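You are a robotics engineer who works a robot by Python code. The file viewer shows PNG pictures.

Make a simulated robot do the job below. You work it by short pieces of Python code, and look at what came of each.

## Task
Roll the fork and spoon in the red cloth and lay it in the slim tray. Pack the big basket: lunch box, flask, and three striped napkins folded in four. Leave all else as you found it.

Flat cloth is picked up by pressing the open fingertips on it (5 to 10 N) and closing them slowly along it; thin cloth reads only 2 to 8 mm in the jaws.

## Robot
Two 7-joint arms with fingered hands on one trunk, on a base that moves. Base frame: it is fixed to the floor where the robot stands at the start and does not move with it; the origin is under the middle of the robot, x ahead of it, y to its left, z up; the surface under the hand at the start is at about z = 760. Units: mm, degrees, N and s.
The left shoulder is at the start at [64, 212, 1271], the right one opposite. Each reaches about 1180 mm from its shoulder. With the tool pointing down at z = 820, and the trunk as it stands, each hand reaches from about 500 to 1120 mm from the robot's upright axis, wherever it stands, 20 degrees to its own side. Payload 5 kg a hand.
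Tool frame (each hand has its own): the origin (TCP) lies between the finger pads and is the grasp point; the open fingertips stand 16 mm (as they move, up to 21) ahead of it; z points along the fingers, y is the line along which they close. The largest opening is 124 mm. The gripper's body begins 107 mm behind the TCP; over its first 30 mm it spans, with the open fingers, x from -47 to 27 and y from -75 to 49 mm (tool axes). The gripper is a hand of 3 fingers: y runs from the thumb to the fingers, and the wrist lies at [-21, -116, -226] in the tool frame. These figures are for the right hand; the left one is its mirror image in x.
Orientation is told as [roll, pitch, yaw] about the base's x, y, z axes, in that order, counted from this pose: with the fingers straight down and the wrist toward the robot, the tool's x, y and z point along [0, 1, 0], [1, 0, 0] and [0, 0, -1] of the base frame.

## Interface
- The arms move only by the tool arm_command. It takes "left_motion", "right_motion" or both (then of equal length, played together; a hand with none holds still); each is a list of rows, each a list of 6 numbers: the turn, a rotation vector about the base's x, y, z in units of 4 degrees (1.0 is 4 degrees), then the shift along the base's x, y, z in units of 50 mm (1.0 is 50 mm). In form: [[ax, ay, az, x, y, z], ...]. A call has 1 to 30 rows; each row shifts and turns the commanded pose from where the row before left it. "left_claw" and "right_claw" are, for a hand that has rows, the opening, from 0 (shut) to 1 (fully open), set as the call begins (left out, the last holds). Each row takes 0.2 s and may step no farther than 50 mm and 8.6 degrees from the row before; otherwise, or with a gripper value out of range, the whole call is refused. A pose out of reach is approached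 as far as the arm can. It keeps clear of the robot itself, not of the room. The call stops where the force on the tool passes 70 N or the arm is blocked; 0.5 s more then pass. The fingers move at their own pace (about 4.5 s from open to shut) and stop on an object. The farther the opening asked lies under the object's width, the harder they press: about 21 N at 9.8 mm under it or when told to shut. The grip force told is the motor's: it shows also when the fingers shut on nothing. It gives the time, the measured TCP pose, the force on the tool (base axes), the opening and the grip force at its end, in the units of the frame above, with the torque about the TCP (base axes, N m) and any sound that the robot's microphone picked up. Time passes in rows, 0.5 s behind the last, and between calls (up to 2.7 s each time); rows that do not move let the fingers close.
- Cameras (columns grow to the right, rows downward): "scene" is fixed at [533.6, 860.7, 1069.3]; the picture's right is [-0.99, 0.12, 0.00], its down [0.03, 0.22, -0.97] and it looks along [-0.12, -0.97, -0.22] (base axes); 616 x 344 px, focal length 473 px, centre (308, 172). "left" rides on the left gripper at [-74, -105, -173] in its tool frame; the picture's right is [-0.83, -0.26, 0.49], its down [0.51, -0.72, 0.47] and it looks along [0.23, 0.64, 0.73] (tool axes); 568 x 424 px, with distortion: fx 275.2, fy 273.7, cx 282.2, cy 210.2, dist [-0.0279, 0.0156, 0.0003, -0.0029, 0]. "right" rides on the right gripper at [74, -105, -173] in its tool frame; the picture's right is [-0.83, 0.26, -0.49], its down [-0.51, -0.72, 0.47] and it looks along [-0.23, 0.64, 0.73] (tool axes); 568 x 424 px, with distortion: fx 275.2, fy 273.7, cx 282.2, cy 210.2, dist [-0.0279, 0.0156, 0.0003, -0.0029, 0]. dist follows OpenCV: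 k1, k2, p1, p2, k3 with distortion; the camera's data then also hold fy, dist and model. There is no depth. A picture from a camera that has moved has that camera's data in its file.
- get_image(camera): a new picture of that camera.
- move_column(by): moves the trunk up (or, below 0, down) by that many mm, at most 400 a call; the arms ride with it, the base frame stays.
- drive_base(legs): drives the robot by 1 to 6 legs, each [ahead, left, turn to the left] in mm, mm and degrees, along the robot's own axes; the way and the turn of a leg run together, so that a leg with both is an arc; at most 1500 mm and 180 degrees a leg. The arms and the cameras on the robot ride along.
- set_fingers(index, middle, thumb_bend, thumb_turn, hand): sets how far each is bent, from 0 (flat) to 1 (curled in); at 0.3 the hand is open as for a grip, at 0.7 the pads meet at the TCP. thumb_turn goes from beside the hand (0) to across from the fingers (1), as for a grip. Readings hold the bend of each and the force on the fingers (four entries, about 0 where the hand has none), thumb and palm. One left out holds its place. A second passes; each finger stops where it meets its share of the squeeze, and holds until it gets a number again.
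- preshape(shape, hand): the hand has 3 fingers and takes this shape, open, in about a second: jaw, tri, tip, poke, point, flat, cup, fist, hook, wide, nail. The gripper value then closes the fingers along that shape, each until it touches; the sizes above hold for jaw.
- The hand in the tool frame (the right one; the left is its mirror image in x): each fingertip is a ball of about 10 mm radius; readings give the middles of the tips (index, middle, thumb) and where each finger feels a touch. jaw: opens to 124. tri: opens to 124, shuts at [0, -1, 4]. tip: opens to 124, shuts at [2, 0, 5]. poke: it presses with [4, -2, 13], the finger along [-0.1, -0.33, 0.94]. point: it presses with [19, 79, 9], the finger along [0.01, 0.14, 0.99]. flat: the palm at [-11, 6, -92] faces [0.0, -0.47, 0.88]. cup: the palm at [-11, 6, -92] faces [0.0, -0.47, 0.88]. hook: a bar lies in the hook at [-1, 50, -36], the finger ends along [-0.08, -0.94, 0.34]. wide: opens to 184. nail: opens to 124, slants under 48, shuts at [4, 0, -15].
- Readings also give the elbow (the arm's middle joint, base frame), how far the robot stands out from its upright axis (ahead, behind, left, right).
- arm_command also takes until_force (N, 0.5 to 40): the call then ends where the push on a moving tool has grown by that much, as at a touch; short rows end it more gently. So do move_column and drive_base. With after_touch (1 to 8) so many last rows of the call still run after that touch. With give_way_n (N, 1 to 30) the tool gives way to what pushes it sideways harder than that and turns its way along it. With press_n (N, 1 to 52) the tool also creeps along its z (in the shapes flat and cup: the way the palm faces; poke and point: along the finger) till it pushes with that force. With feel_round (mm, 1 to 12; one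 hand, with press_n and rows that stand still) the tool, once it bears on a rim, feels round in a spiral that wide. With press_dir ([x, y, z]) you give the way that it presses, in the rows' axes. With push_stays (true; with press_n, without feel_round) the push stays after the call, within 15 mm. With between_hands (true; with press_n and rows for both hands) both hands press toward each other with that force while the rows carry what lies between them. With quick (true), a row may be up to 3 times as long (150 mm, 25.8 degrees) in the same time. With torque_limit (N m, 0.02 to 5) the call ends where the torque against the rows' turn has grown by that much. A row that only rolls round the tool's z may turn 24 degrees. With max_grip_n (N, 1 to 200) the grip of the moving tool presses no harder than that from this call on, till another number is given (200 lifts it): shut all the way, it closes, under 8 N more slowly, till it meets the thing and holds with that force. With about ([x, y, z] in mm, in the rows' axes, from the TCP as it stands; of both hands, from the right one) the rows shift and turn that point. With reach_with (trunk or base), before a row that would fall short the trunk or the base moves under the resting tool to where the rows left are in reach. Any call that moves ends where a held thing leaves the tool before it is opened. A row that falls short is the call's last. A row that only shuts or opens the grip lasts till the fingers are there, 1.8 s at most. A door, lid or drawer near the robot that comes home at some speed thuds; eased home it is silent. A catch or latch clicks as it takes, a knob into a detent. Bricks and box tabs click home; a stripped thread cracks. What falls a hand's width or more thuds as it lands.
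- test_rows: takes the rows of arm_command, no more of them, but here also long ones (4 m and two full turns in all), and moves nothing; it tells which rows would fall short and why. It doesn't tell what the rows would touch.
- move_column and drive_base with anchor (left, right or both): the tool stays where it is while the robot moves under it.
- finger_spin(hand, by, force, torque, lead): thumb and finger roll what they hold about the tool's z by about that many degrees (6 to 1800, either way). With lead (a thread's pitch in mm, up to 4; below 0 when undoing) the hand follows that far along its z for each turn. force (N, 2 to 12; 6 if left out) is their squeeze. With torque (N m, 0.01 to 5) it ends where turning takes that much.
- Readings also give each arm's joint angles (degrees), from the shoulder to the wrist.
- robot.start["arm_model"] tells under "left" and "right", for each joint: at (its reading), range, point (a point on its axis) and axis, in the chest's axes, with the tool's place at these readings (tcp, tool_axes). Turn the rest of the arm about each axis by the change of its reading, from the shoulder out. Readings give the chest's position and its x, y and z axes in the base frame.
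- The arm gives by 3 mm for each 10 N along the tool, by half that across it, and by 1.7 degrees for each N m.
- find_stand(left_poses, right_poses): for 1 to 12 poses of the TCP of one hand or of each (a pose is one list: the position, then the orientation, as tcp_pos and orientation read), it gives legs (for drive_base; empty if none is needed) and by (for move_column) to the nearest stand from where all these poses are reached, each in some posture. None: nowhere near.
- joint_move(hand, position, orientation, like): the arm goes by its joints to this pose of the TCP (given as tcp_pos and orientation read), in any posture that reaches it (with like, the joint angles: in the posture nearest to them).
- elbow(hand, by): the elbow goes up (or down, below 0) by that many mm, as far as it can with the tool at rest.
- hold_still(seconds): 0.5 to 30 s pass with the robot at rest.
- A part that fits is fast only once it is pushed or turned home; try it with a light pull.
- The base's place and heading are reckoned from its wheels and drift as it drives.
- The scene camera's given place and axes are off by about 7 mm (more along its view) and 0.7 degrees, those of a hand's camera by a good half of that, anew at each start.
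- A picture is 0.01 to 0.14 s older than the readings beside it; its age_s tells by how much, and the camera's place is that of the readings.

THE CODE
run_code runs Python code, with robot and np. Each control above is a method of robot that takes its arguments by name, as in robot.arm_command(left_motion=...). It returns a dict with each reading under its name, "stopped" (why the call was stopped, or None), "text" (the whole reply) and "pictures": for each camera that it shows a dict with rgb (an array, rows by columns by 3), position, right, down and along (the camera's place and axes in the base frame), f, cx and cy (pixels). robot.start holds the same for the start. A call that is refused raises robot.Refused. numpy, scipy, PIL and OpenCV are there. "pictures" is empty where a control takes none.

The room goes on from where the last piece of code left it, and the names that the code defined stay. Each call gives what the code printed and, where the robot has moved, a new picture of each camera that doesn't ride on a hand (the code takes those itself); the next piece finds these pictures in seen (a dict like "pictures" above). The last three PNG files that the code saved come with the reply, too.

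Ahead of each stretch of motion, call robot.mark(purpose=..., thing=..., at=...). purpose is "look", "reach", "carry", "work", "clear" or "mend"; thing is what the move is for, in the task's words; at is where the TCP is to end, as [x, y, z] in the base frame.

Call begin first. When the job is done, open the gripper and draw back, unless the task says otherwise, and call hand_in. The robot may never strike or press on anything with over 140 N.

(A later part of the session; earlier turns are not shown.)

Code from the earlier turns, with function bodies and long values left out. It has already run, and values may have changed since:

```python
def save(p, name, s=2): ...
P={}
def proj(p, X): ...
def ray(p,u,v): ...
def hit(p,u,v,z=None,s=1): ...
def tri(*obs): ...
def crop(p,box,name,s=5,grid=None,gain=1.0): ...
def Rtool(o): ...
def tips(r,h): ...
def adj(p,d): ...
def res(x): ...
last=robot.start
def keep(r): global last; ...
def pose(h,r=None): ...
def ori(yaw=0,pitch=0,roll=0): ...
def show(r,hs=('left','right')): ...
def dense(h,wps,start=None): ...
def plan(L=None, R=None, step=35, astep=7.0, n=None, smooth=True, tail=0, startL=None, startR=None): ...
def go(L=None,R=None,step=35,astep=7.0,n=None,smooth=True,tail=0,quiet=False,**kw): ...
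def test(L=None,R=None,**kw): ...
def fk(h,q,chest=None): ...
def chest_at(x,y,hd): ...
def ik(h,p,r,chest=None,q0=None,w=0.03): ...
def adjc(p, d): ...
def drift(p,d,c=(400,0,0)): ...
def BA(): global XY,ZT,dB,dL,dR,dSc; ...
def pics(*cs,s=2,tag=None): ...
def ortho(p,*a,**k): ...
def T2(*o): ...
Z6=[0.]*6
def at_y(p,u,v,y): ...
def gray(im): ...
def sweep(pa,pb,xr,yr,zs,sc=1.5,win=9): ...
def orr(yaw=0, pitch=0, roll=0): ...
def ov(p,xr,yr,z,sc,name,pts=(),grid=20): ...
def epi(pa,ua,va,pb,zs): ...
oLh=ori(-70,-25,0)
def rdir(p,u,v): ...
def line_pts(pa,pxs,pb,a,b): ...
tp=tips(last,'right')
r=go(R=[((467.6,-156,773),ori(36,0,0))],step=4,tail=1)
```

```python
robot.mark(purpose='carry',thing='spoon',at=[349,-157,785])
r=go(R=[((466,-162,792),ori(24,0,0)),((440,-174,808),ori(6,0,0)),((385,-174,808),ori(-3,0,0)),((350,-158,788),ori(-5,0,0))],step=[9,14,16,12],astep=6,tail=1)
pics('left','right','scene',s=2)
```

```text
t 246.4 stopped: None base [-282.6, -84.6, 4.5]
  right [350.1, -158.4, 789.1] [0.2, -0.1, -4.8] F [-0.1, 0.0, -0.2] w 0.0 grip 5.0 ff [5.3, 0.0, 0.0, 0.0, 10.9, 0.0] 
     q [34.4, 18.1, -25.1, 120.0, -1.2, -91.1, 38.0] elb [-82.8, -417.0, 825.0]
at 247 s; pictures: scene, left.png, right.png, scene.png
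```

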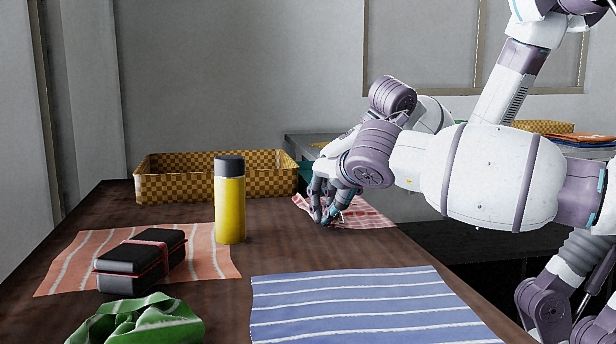

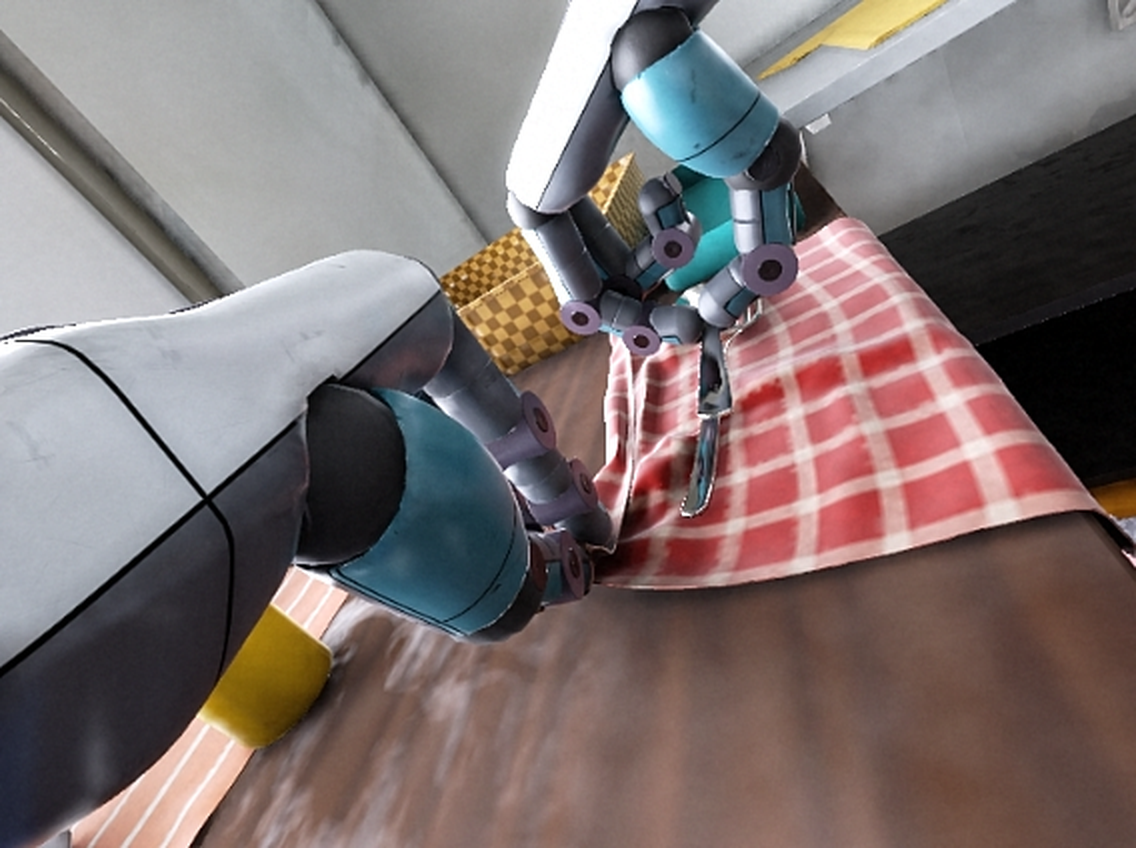

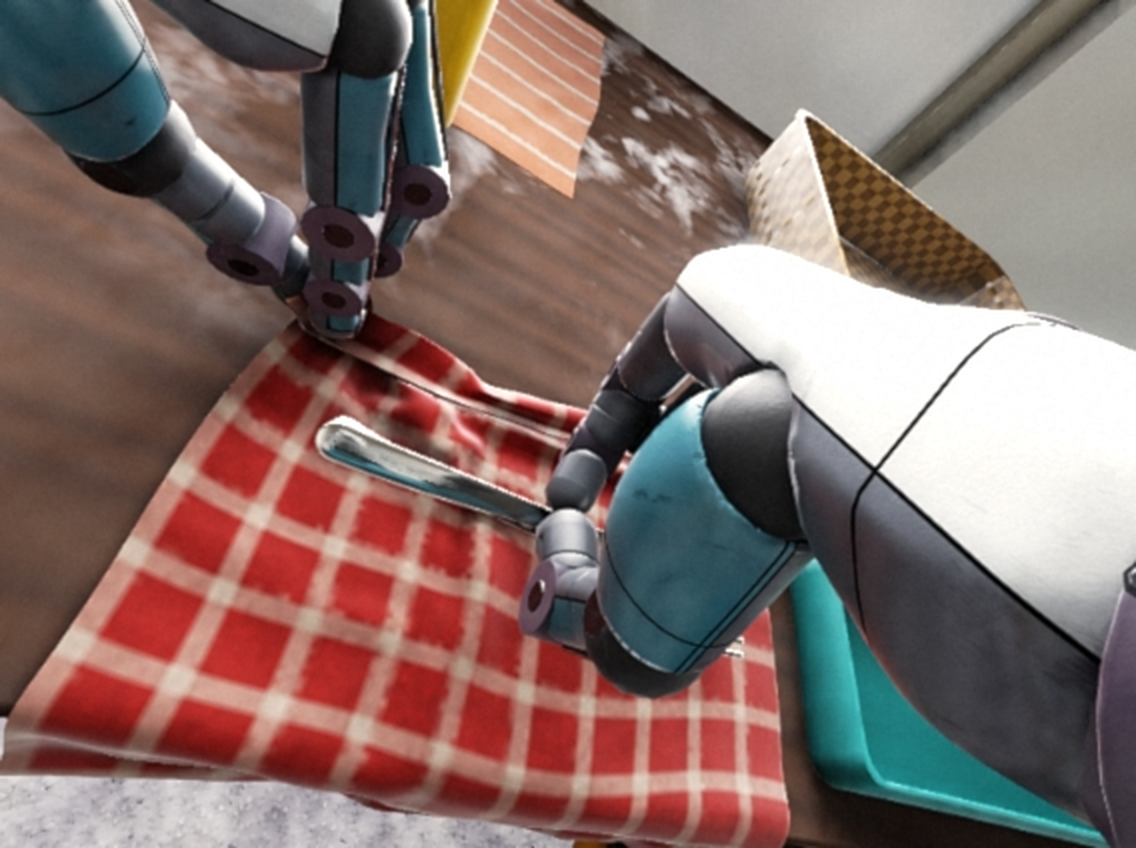

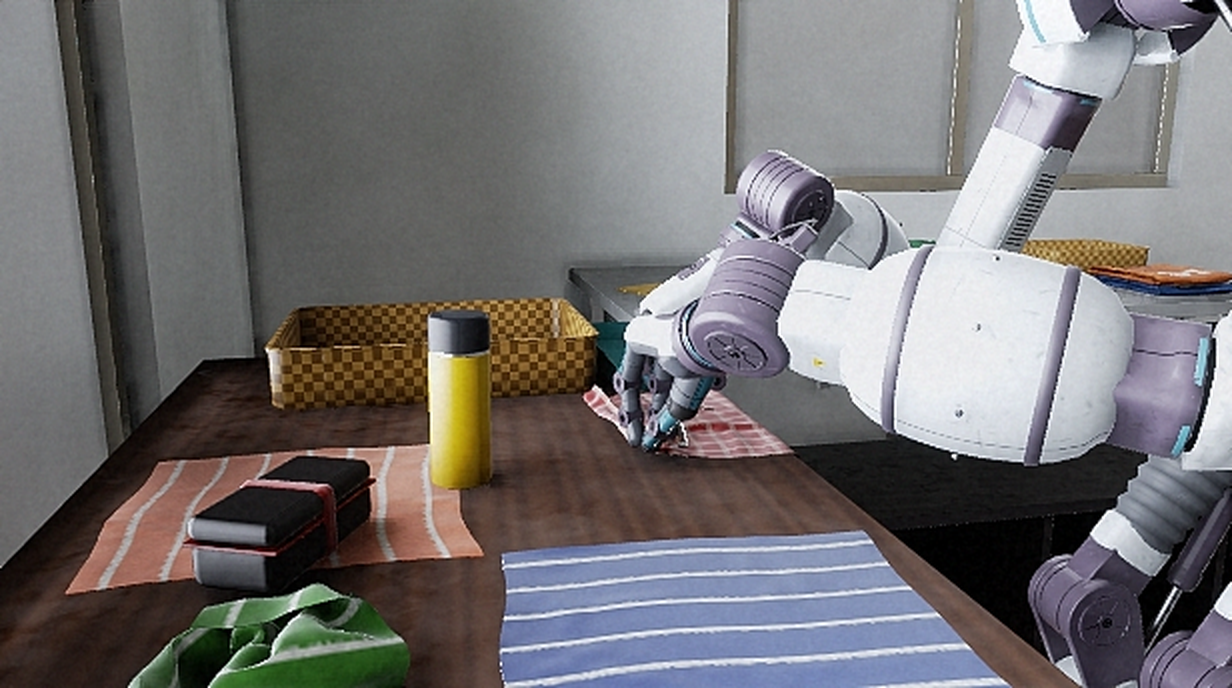

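```python
print('spoon end',T2((P['right'],318,434),(P['left'],714,415)))
print('fork end',hit(P['left'],692,515,764,2), 'fork mid',hit(P['left'],708,450,770,2),'head near edge',hit(P['left'],757,318,768,2))
print('tines',hit(P['right'],742,648,778,2))
tp=tips(last,'right'); print((tp[0]+tp[2])/2)
crop(P['left'],(300,130,400,280),'c1.png',7,grid=10)
```

```text
spoon end (array([334.9, -65.3, 806.2]), array([0.1, 0.1]))
fork end [364.70870054 -66.31790349 764.        ] fork mid [357.08354774 -96.30160942 770.        ] head near edge [ 336.16123277 -202.09404381  768.        ]
tines [ 338.78815658 -258.19651824  778.        ]
[ 348.35260705 -153.79140237  804.51192544]
at 247 s; pictures: c1.png
```

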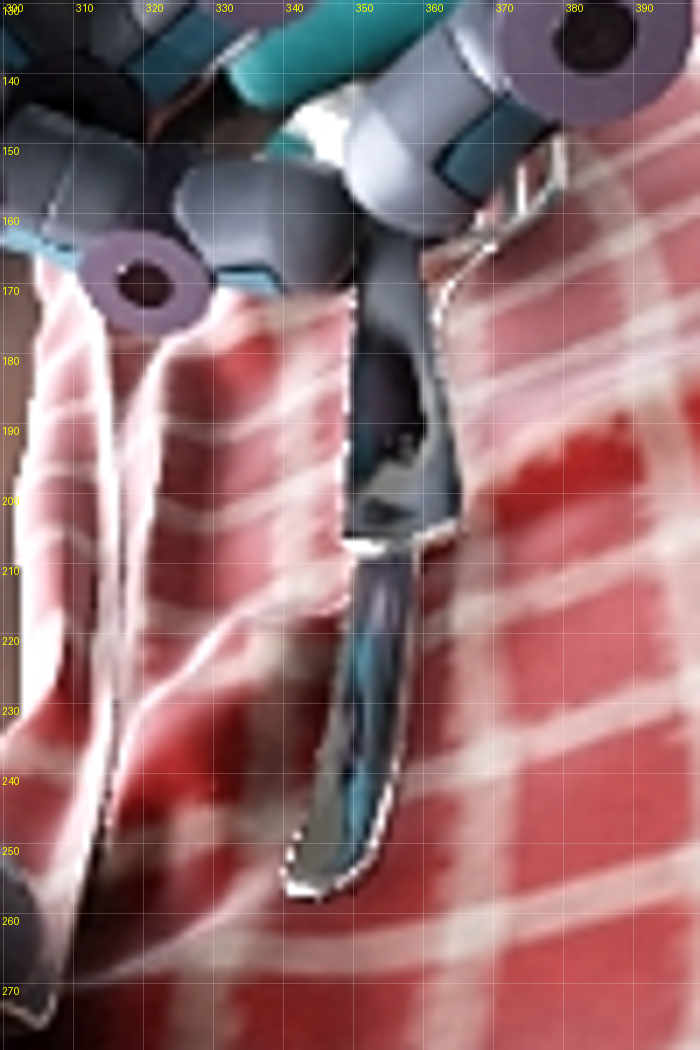

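```python
r=go(R=[((350,-156.5,786),ori(-12,0,0)),((350,-156.5,769),ori(-13,0,0))],step=6,astep=4,tail=1)
robot.mark(purpose='clear',thing='spoon',at=[385,-200,825])
r=keep(robot.arm_command(right_motion=[Z6]*3,right_claw=0.22,max_grip_n=200))
r=go(R=[((351,-157,800),ori(-12,0,0)),((390,-205,832),ori(2,0,0))],step=[12,22],tail=0)
r=keep(robot.preshape(shape='jaw',hand='right'))
pics('left','right','scene',s=2)
ov(P['right'],(230,500),(-310,40),766,3,'oR.png')
```

```text
t 251.7 stopped: None base [-282.7, -84.6, 4.5]
  right [349.4, -156.1, 768.6] [-0.3, 0.1, -12.8] F [0.1, 0.0, 1.4] w 0.0 grip 4.8 ff [6.3, 0.0, 0.0, 0.1, 23.3, 0.0] 
     q [33.3, 15.2, -25.9, 117.7, -8.2, -92.7, 43.6] elb [-92.2, -394.2, 817.0]
t 255.3 stopped: None base [-282.6, -84.6, 4.5]
  right [390.3, -205.2, 831.8] [-0.1, 0.3, 2.0] F [-0.2, 0.0, -0.7] w 27.8 grip 0.1 ff [0.1, 0.0, 0.0, 0.0, 0.0, 0.1] 
     q [39.2, 22.3, -19.6, 118.7, 10.6, -90.9, 29.0] elb [-45.2, -451.0, 847.8]
at 257 s; pictures: scene, right.png, scene.png, oR.png
```

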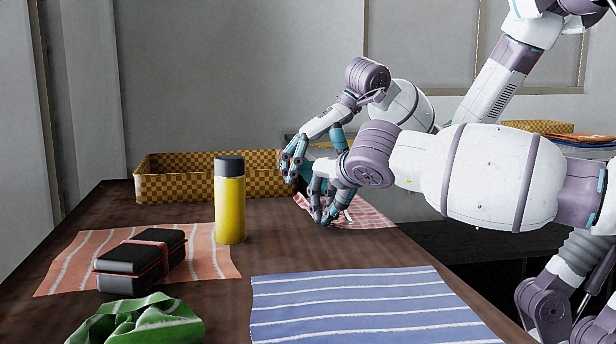

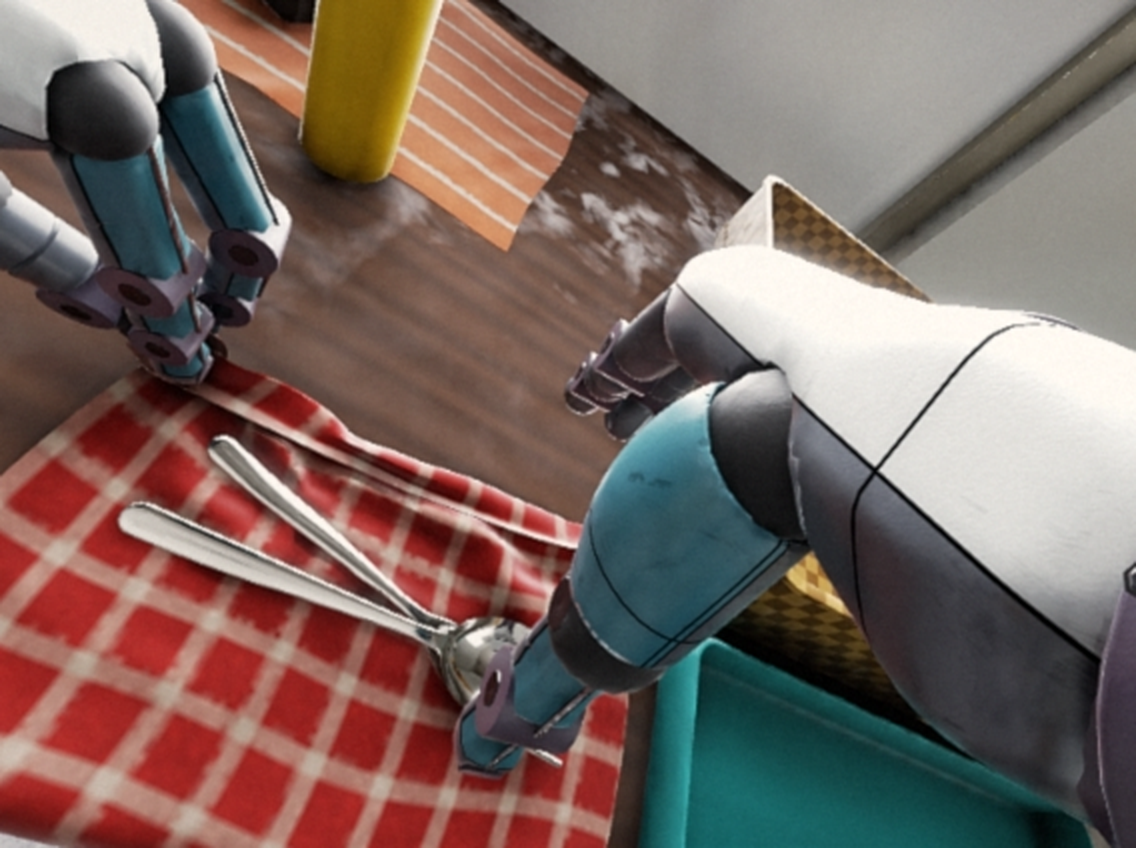

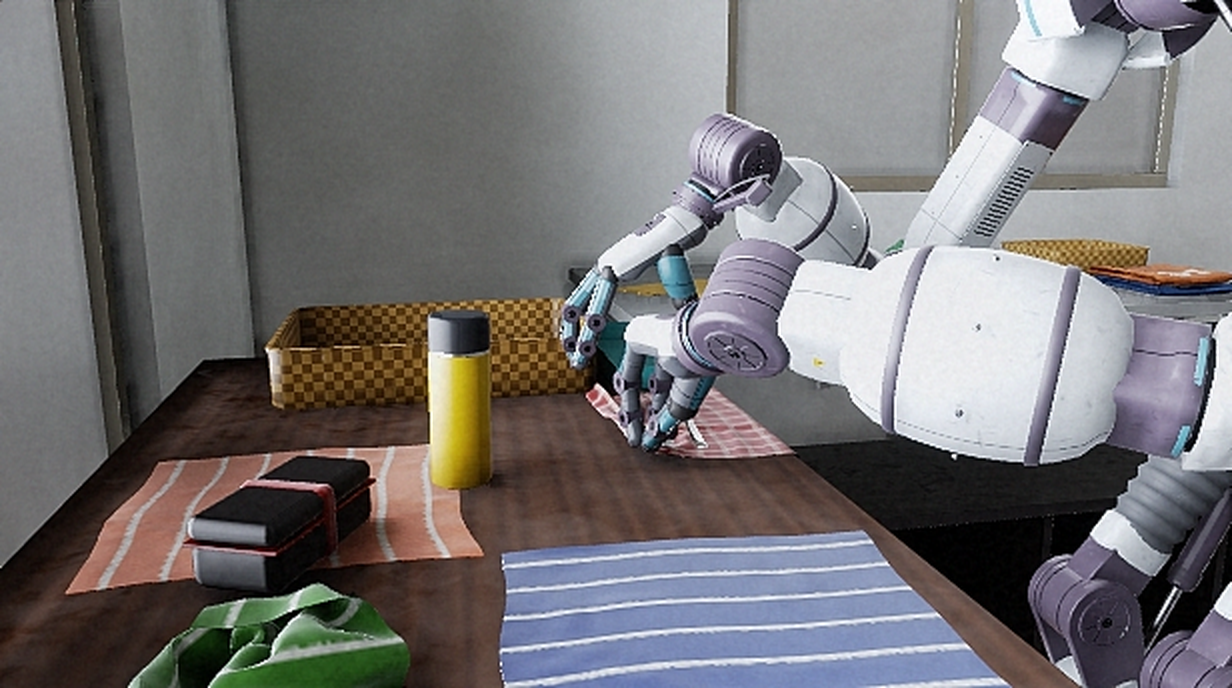

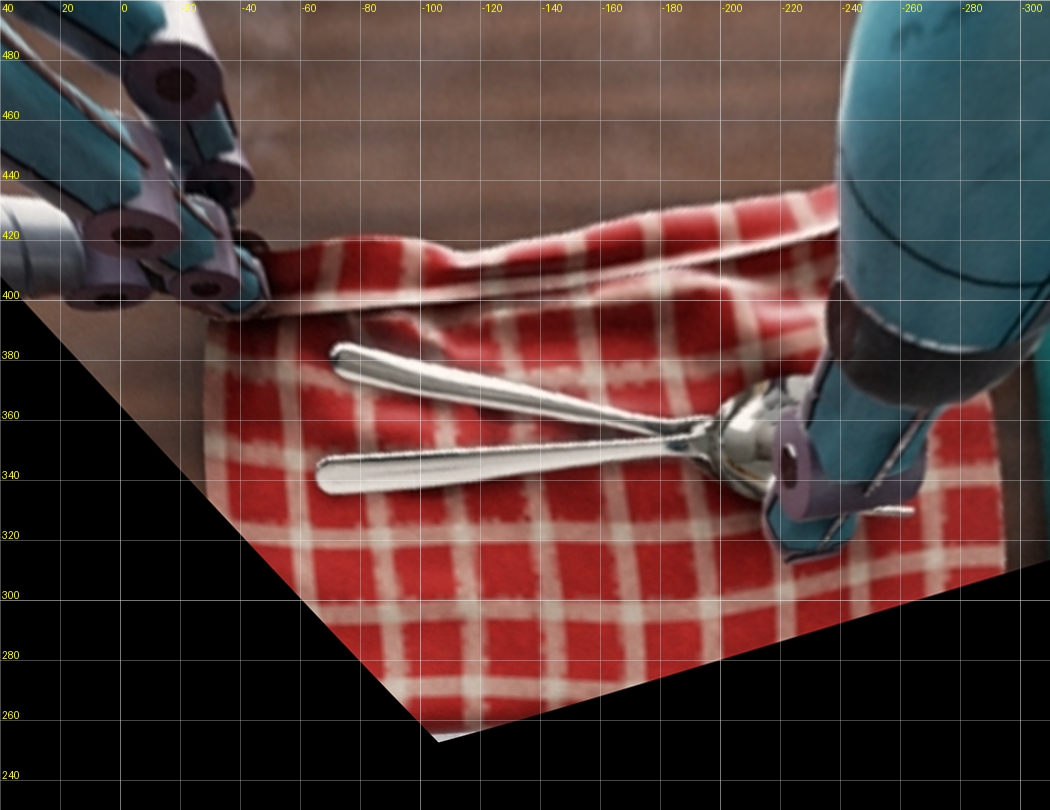

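```python
crop(P['left'],(285,95,445,295),'c1.png',5,grid=20)
crop(P['scene'],(282,180,345,230),'c2.png',14,grid=10,gain=1.2)
ov(P['left'],(280,480),(-320,-20),766,3.5,'oL.png')
```

```text
at 257 s; pictures: c1.png, c2.png, oL.png
```

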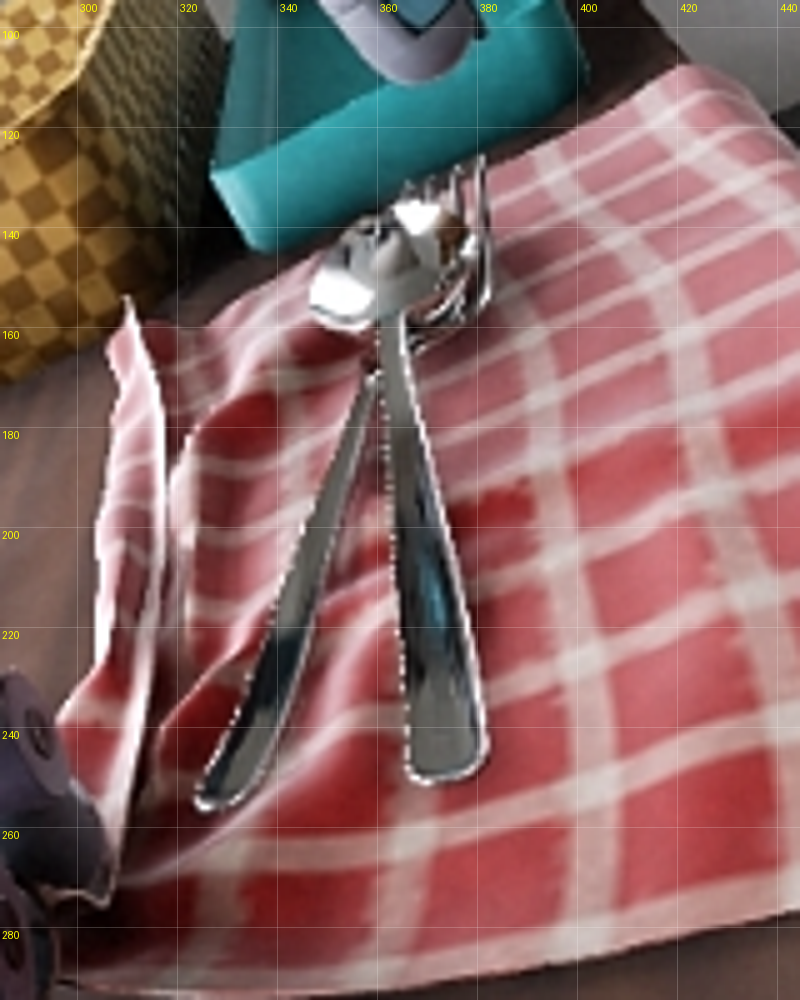

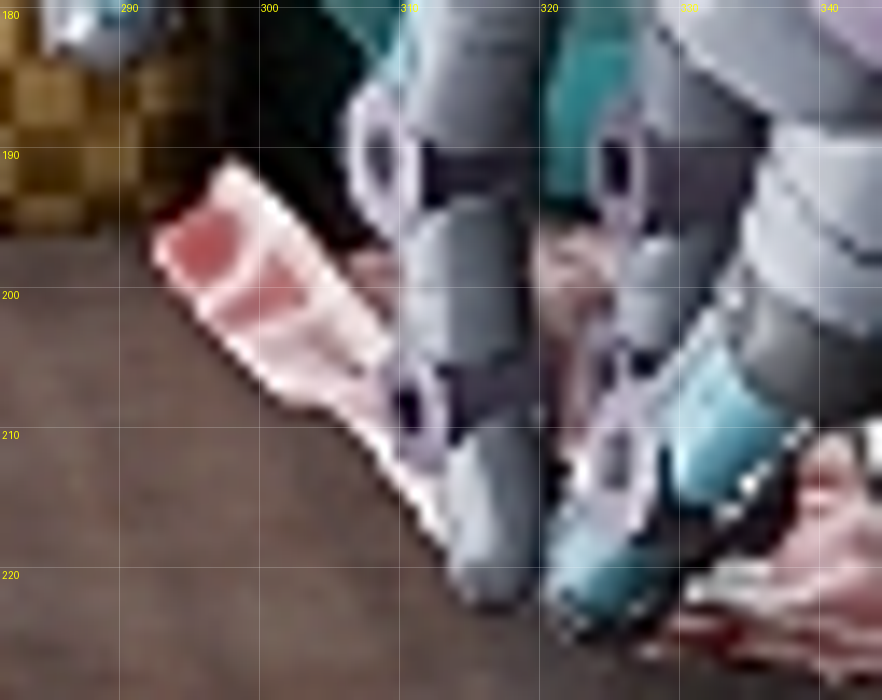

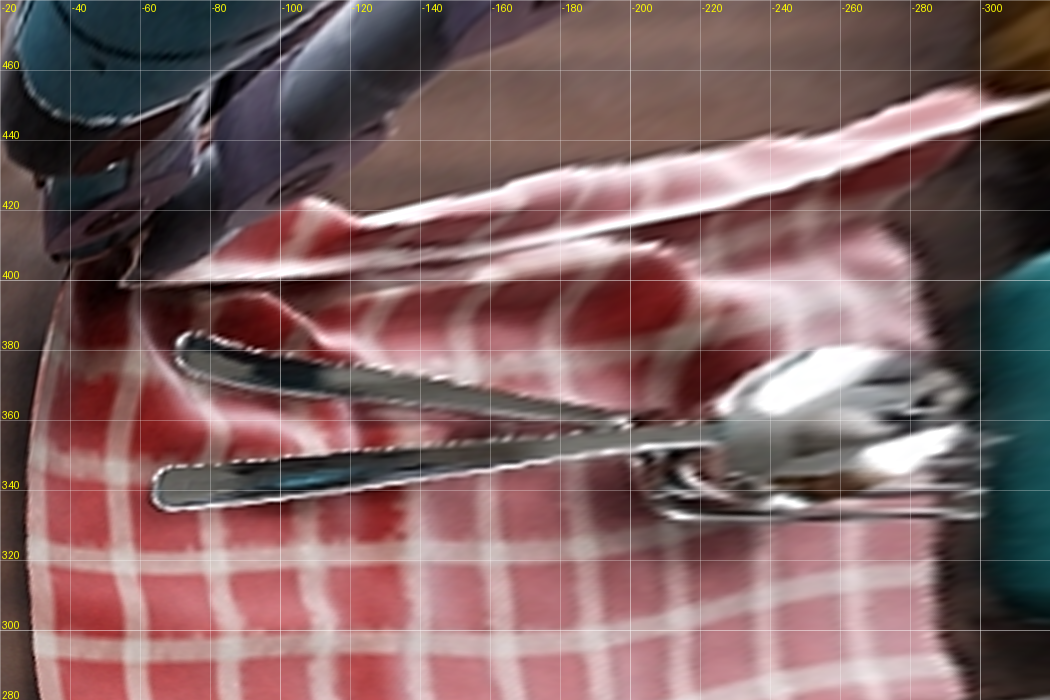

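```python
print('corner',tri((P['scene'],298,191),(P['left'],310,154)))
print('apex end',tri((P['scene'],292.5,196.5),(P['left'],305.7,163.5)))
print('free edge',line_pts(P['left'],[(624,320),(628,338),(633,360),(635,380)],P['scene'],(299,191.5),(309.5,204)).round(1))
print('apex',line_pts(P['left'],[(613,340),(615,352),(611,370),(608,400)],P['scene'],(292.5,197),(301,207.5)).round(1))
print('basket corner', hit(P['scene'],297,196,762), hit(P['scene'],297,165,840))
```

```text
corner (array([ 434.19496079, -278.14201835,  782.61952014]), [0.5832739340243343, 0.5832739340244399])
apex end (array([ 448.38168318, -278.02245682,  770.55262656]), [2.158988024502255, 2.1589880245021837])
free edge [[ 429.1 -260.7  779.7]
 [ 423.4 -236.8  775.5]
 [ 417.  -210.7  770.9]
 [ 412.7 -188.3  768.3]]
apex [[ 447.1 -264.9  767.8]
 [ 443.2 -248.6  765.2]
 [ 440.2 -222.3  765.3]
 [ 434.8 -186.   763.7]]
basket corner [ 434.01465762 -305.17393168  762.        ] [ 432.14290762 -319.28460734  840.        ]
at 257 s; pictures: none, as the robot has not moved
```

```python
robot.mark(purpose='reach',thing='red cloth',at=[440,-254,778])
oR=ori(12,-2,0)
r=keep(robot.arm_command(**plan(R=[((428,-245,822),ori(10,-1,0)),((437,-253,806),oR)],step=12,tail=3),right_claw=0.33)); show(r,['right'])
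r=go(R=[((437,-253,790),oR),((439,-253,778),oR)],step=[12,8],quiet=True); show(r,['right']); print(tips(r,'right').round(1))
pics('left','right',s=0)
crop(P['left'],(270,60,400,200),'c1.png',6,grid=20)
r=keep(robot.arm_command(right_motion=[Z6]*8,right_claw=0)); show(r,['right'])
pics('left','right','scene',s=0)
crop(P['left'],(270,60,400,200),'c2.png',6,grid=20)
save(P['right'],'right.png',2)
```

```text
t 259.7 stopped: None base [-282.7, -84.6, 4.5]
  right [436.6, -253.1, 805.1] [0.1, -2.3, 12.3] F [0.0, 0.1, 0.0] w 38.7 grip 0.1 ff [0.0, 0.0, 0.0, 0.1, 0.0, 0.0] 
     q [39.1, 27.6, -16.1, 111.1, 22.0, -77.4, 16.9] elb [-46.9, -493.0, 866.1]
t 260.6 stopped: None base [-282.7, -84.6, 4.5]
  right [439.1, -252.6, 778.7] [0.3, -1.8, 11.8] F [0.0, 0.2, 0.7] w 38.2 grip 0.0 ff [0.0, 0.0, 0.1, 0.1, 0.0, 0.0] 
     q [38.3, 27.0, -16.6, 108.7, 21.0, -74.9, 16.8] elb [-53.0, -488.1, 861.9]
[[ 466.8 -238.4  774. ]
 [ 472.2 -261.5  774.1]
 [ 409.  -258.8  773.8]]
t 264.2 stopped: None base [-282.7, -84.6, 4.5]
  right [439.0, -252.7, 778.7] [0.3, -1.8, 11.8] F [0.1, 0.1, 0.1] w 0.0 grip 21.1 ff [0.0, 0.0, 0.0, 0.0, 0.0, 0.0] 
     q [38.2, 27.0, -16.6, 108.7, 21.0, -74.9, 16.8] elb [-53.0, -488.1, 861.9]
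at 264 s; pictures: scene, c1.png, c2.png, right.png
```

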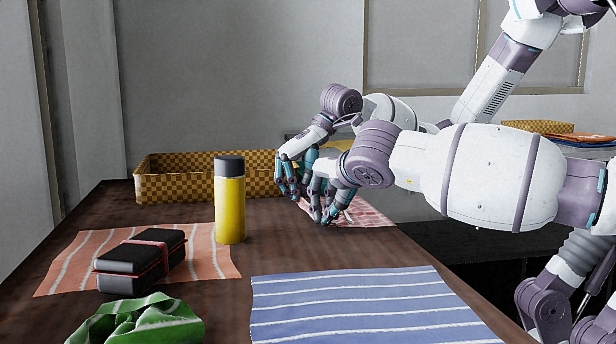

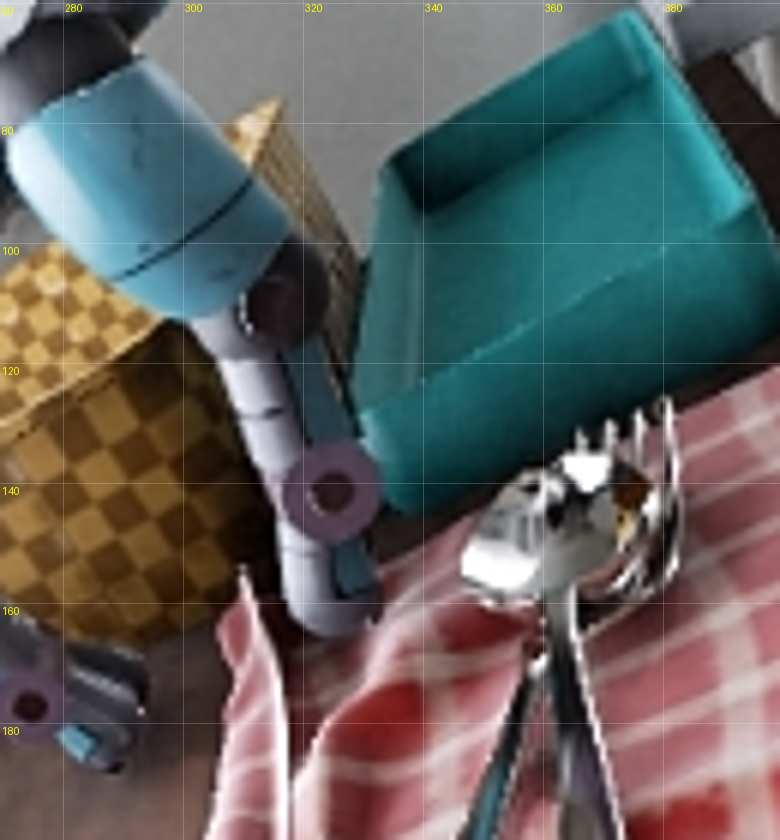

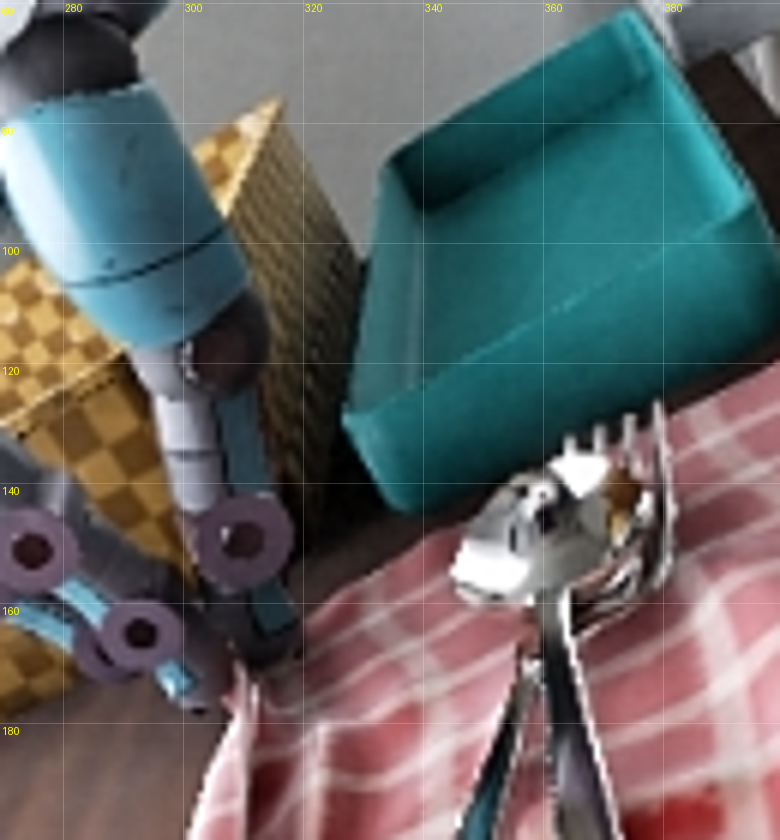

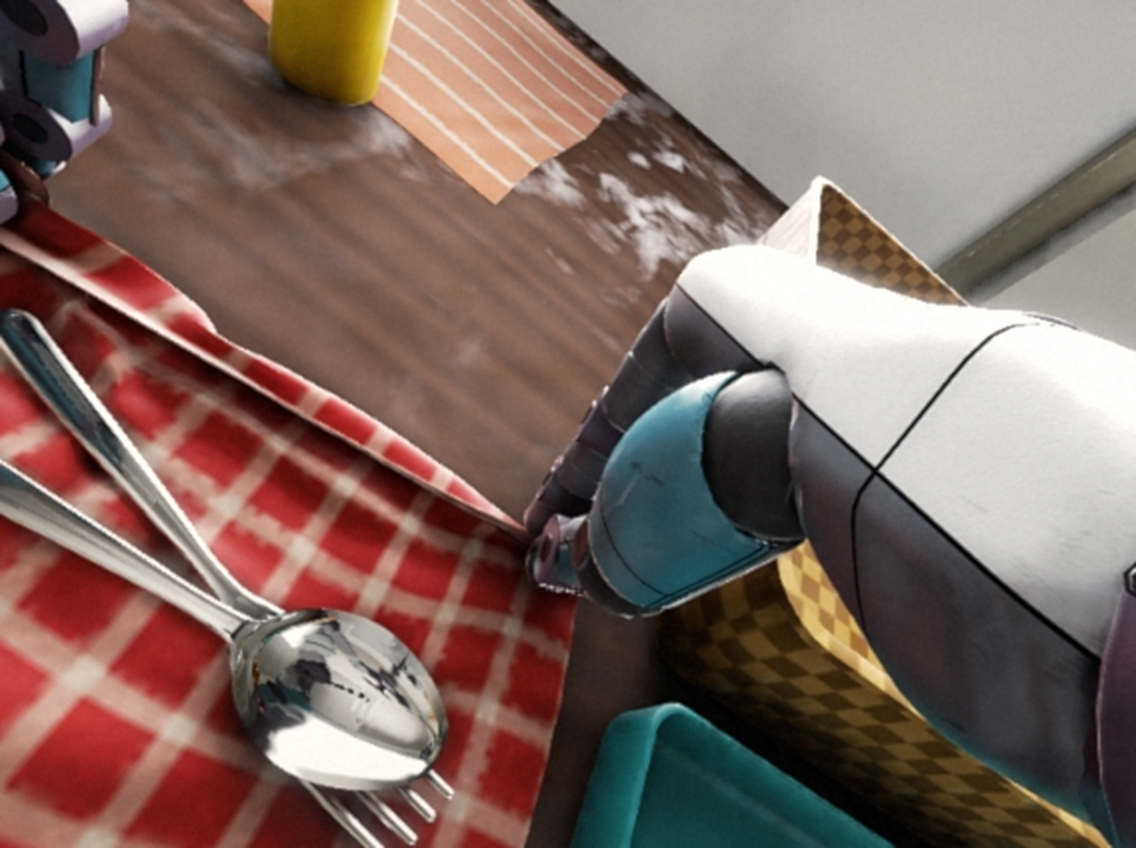

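```python
robot.mark(purpose='work',thing='red cloth',at=[533,-237,797])
r=go(L=[((412,-39,797),oLh),((497,-26,799),oLh)],R=[((448,-251,790),oR),((533,-237,797),ori(10,-4,0))],step=[6,11],tail=1)
pics('left','right','scene',s=2)
```

```text
t 267.1 stopped: None base [-282.7, -84.6, 4.5]
  left [496.8, -25.8, 799.5] [-0.1, -25.1, -69.9] F [-0.1, -0.3, -0.2] w 0.0 grip 21.1 ff [0.1, 0.0, 0.0, 0.0, 0.1, 0.0] 
     q [62.3, 25.5, -41.1, 78.4, 91.3, -54.4, -59.3] elb [37.9, 337.0, 940.0]
  right [533.0, -236.6, 796.9] [-0.4, -4.0, 10.3] F [-0.5, -0.3, 0.1] w 0.0 grip 20.6 ff [0.0, 0.1, 0.1, 0.0, 0.1, 0.1] 
     q [48.5, 22.6, -18.7, 96.6, 19.0, -72.2, 15.1] elb [21.1, -448.0, 878.9]
at 268 s; pictures: scene, left.png, right.png, scene.png
```

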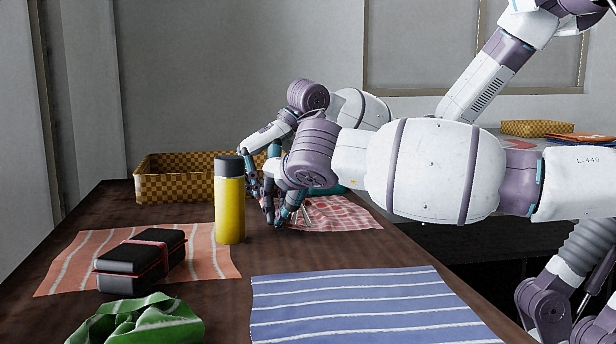

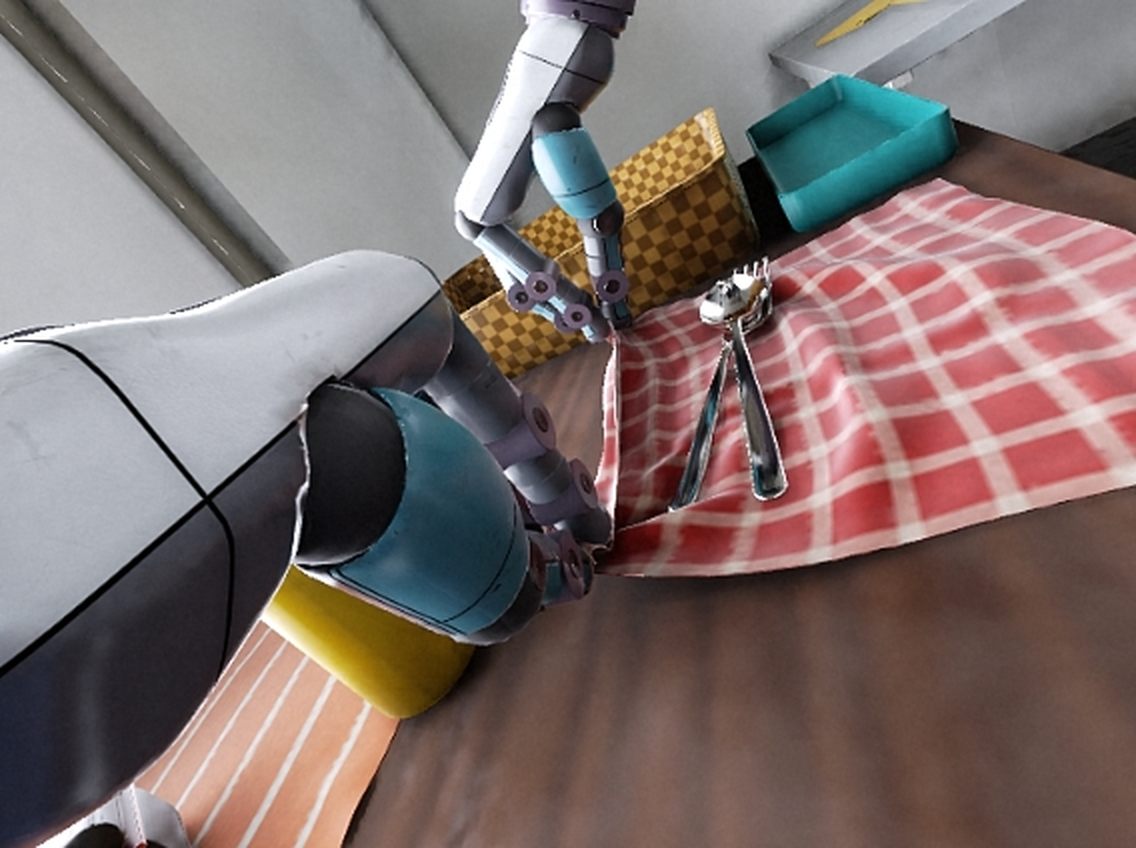

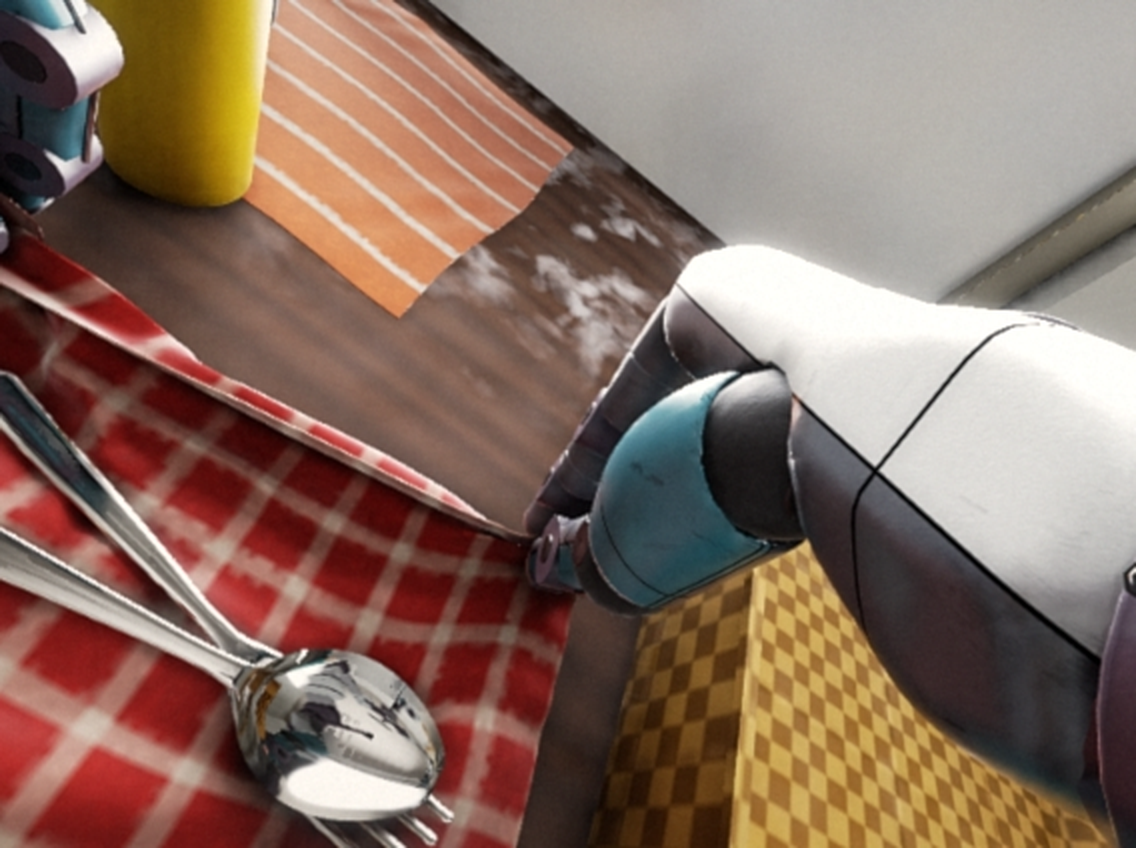

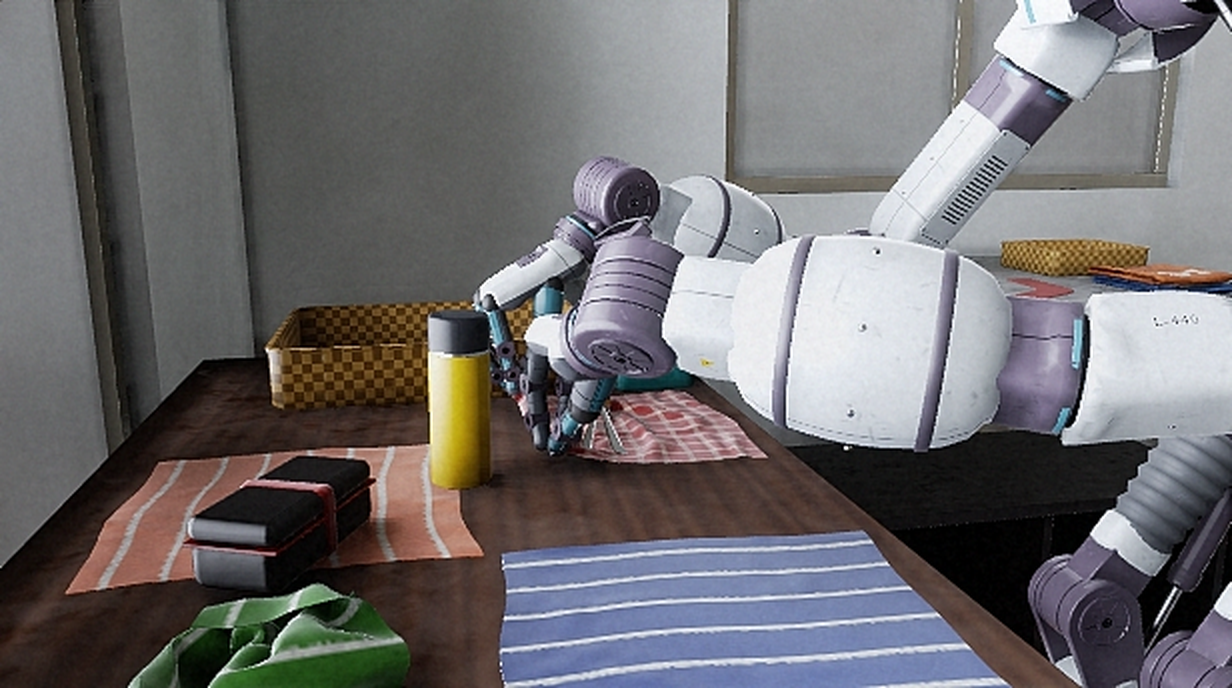

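```python
print('spoon end',hit(P['left'],772,497,765,2),'fork end',hit(P['left'],680,510,765,2))
print('bowl',T2((P['left'],733,318),(P['right'],240,678)),T2((P['left'],766,258),(P['right'],375,845)))
print('corners',hit(P['scene'],766,458,763,2),hit(P['left'],936,179,763,2))
ov(P['right'],(330,560),(-310,40),778,3,'oR.png')
ov(P['left'],(260,560),(-310,40),765,3,'oL.png')
```

```text
spoon end [428.41996137 -55.03940353 765.        ] fork end [467.85611851 -60.71727248 765.        ]
bowl (array([ 438.9, -179.3,  782.7]), array([1., 1.])) (array([ 421.9, -233.7,  785.8]), array([2.5, 2.5]))
corners [288.26580632 -22.70772112 763.        ] [ 322.3198731  -290.72342717  763.        ]
at 268 s; pictures: oR.png, oL.png
```

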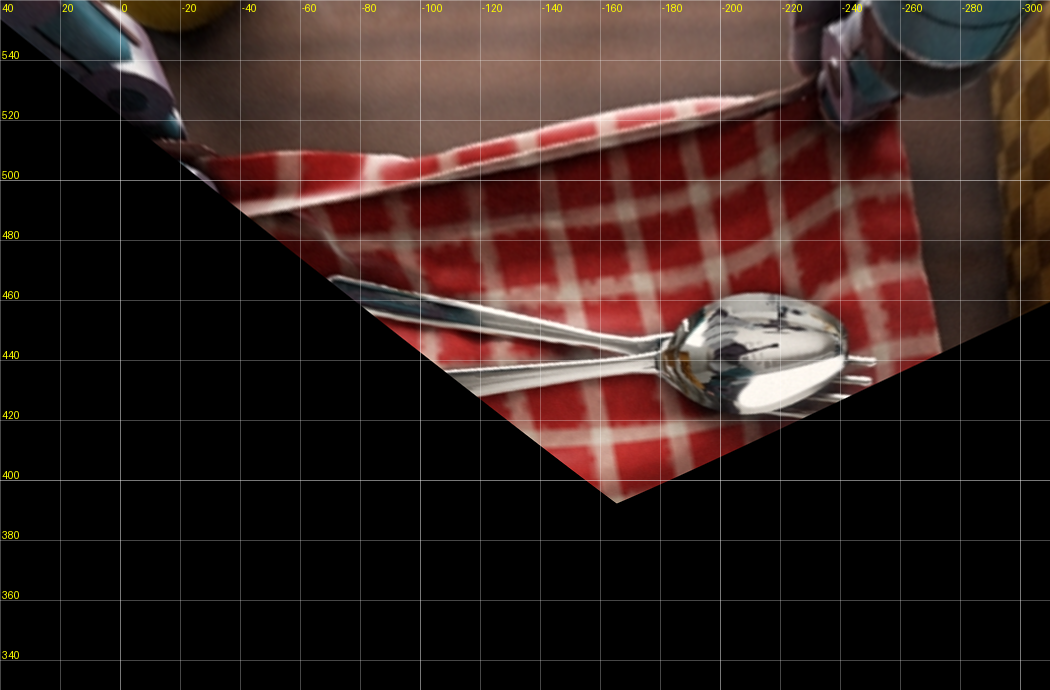

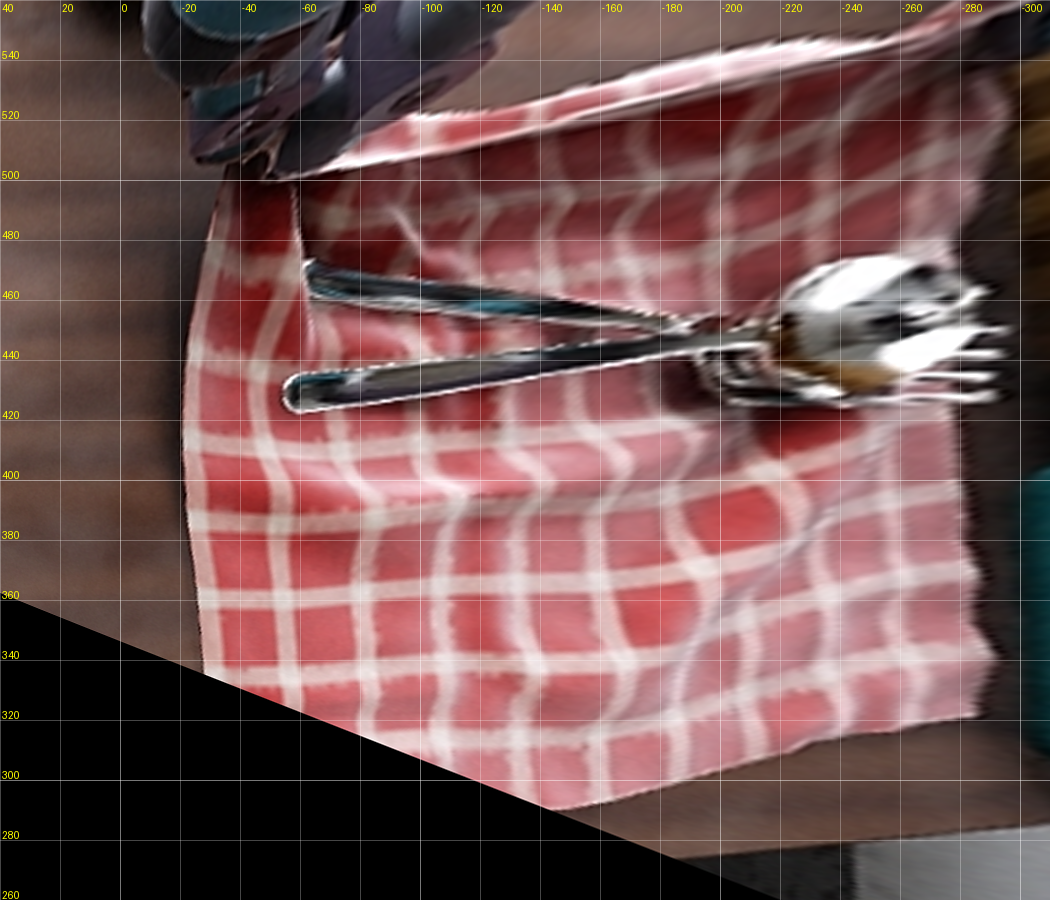

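```python
robot.mark(purpose='work',thing='red cloth',at=[408,-243,803])
L=[((478,-27,832),oLh),((446,-28,845),oLh),((412,-29,825),oLh),((394,-30,797),oLh)]
R=[((502,-239,830),ori(9,-9,0)),((460,-241,846),ori(7,-15,0)),((425,-242,826),ori(6,-21,0)),((408,-243,803),ori(5,-25,0))]
r=test(L=L,R=R)
r=go(L=L,R=R,step=11,tail=1)
pics('left','right','scene',s=2)
```

```text
4 rows: every row is in reach
left fingertips at the last pose, as now bent (base frame): [[387.0, -38.0, 793.0], [409.0, -28.0, 793.0], [396.0, -22.0, 790.0]]
right fingertips at the last pose, as now bent (base frame): [[413.0, -238.0, 800.0], [416.0, -258.0, 801.0], [400.0, -247.0, 795.0]]
t 271.4 stopped: None base [-282.7, -84.6, 4.5]
  left [394.1, -30.4, 796.4] [0.0, -25.1, -69.9] F [0.0, -0.1, -0.6] w 0.0 grip 21.3 ff [0.0, 0.1, 0.0, 0.1, 0.1, 0.1] 
     q [53.3, 33.3, -41.9, 96.3, 86.9, -49.3, -50.6] elb [-36.1, 389.9, 923.9]
  right [407.3, -243.4, 803.4] [0.3, -25.0, 4.6] F [0.2, 0.1, 0.0] w 0.0 grip 21.5 ff [0.0, 0.1, 0.1, 0.0, 0.1, 0.0] 
     q [22.7, 23.1, -12.9, 120.4, -1.7, -54.4, 27.3] elb [-169.0, -470.1, 827.9]
at 272 s; pictures: scene, left.png, right.png, scene.png
```

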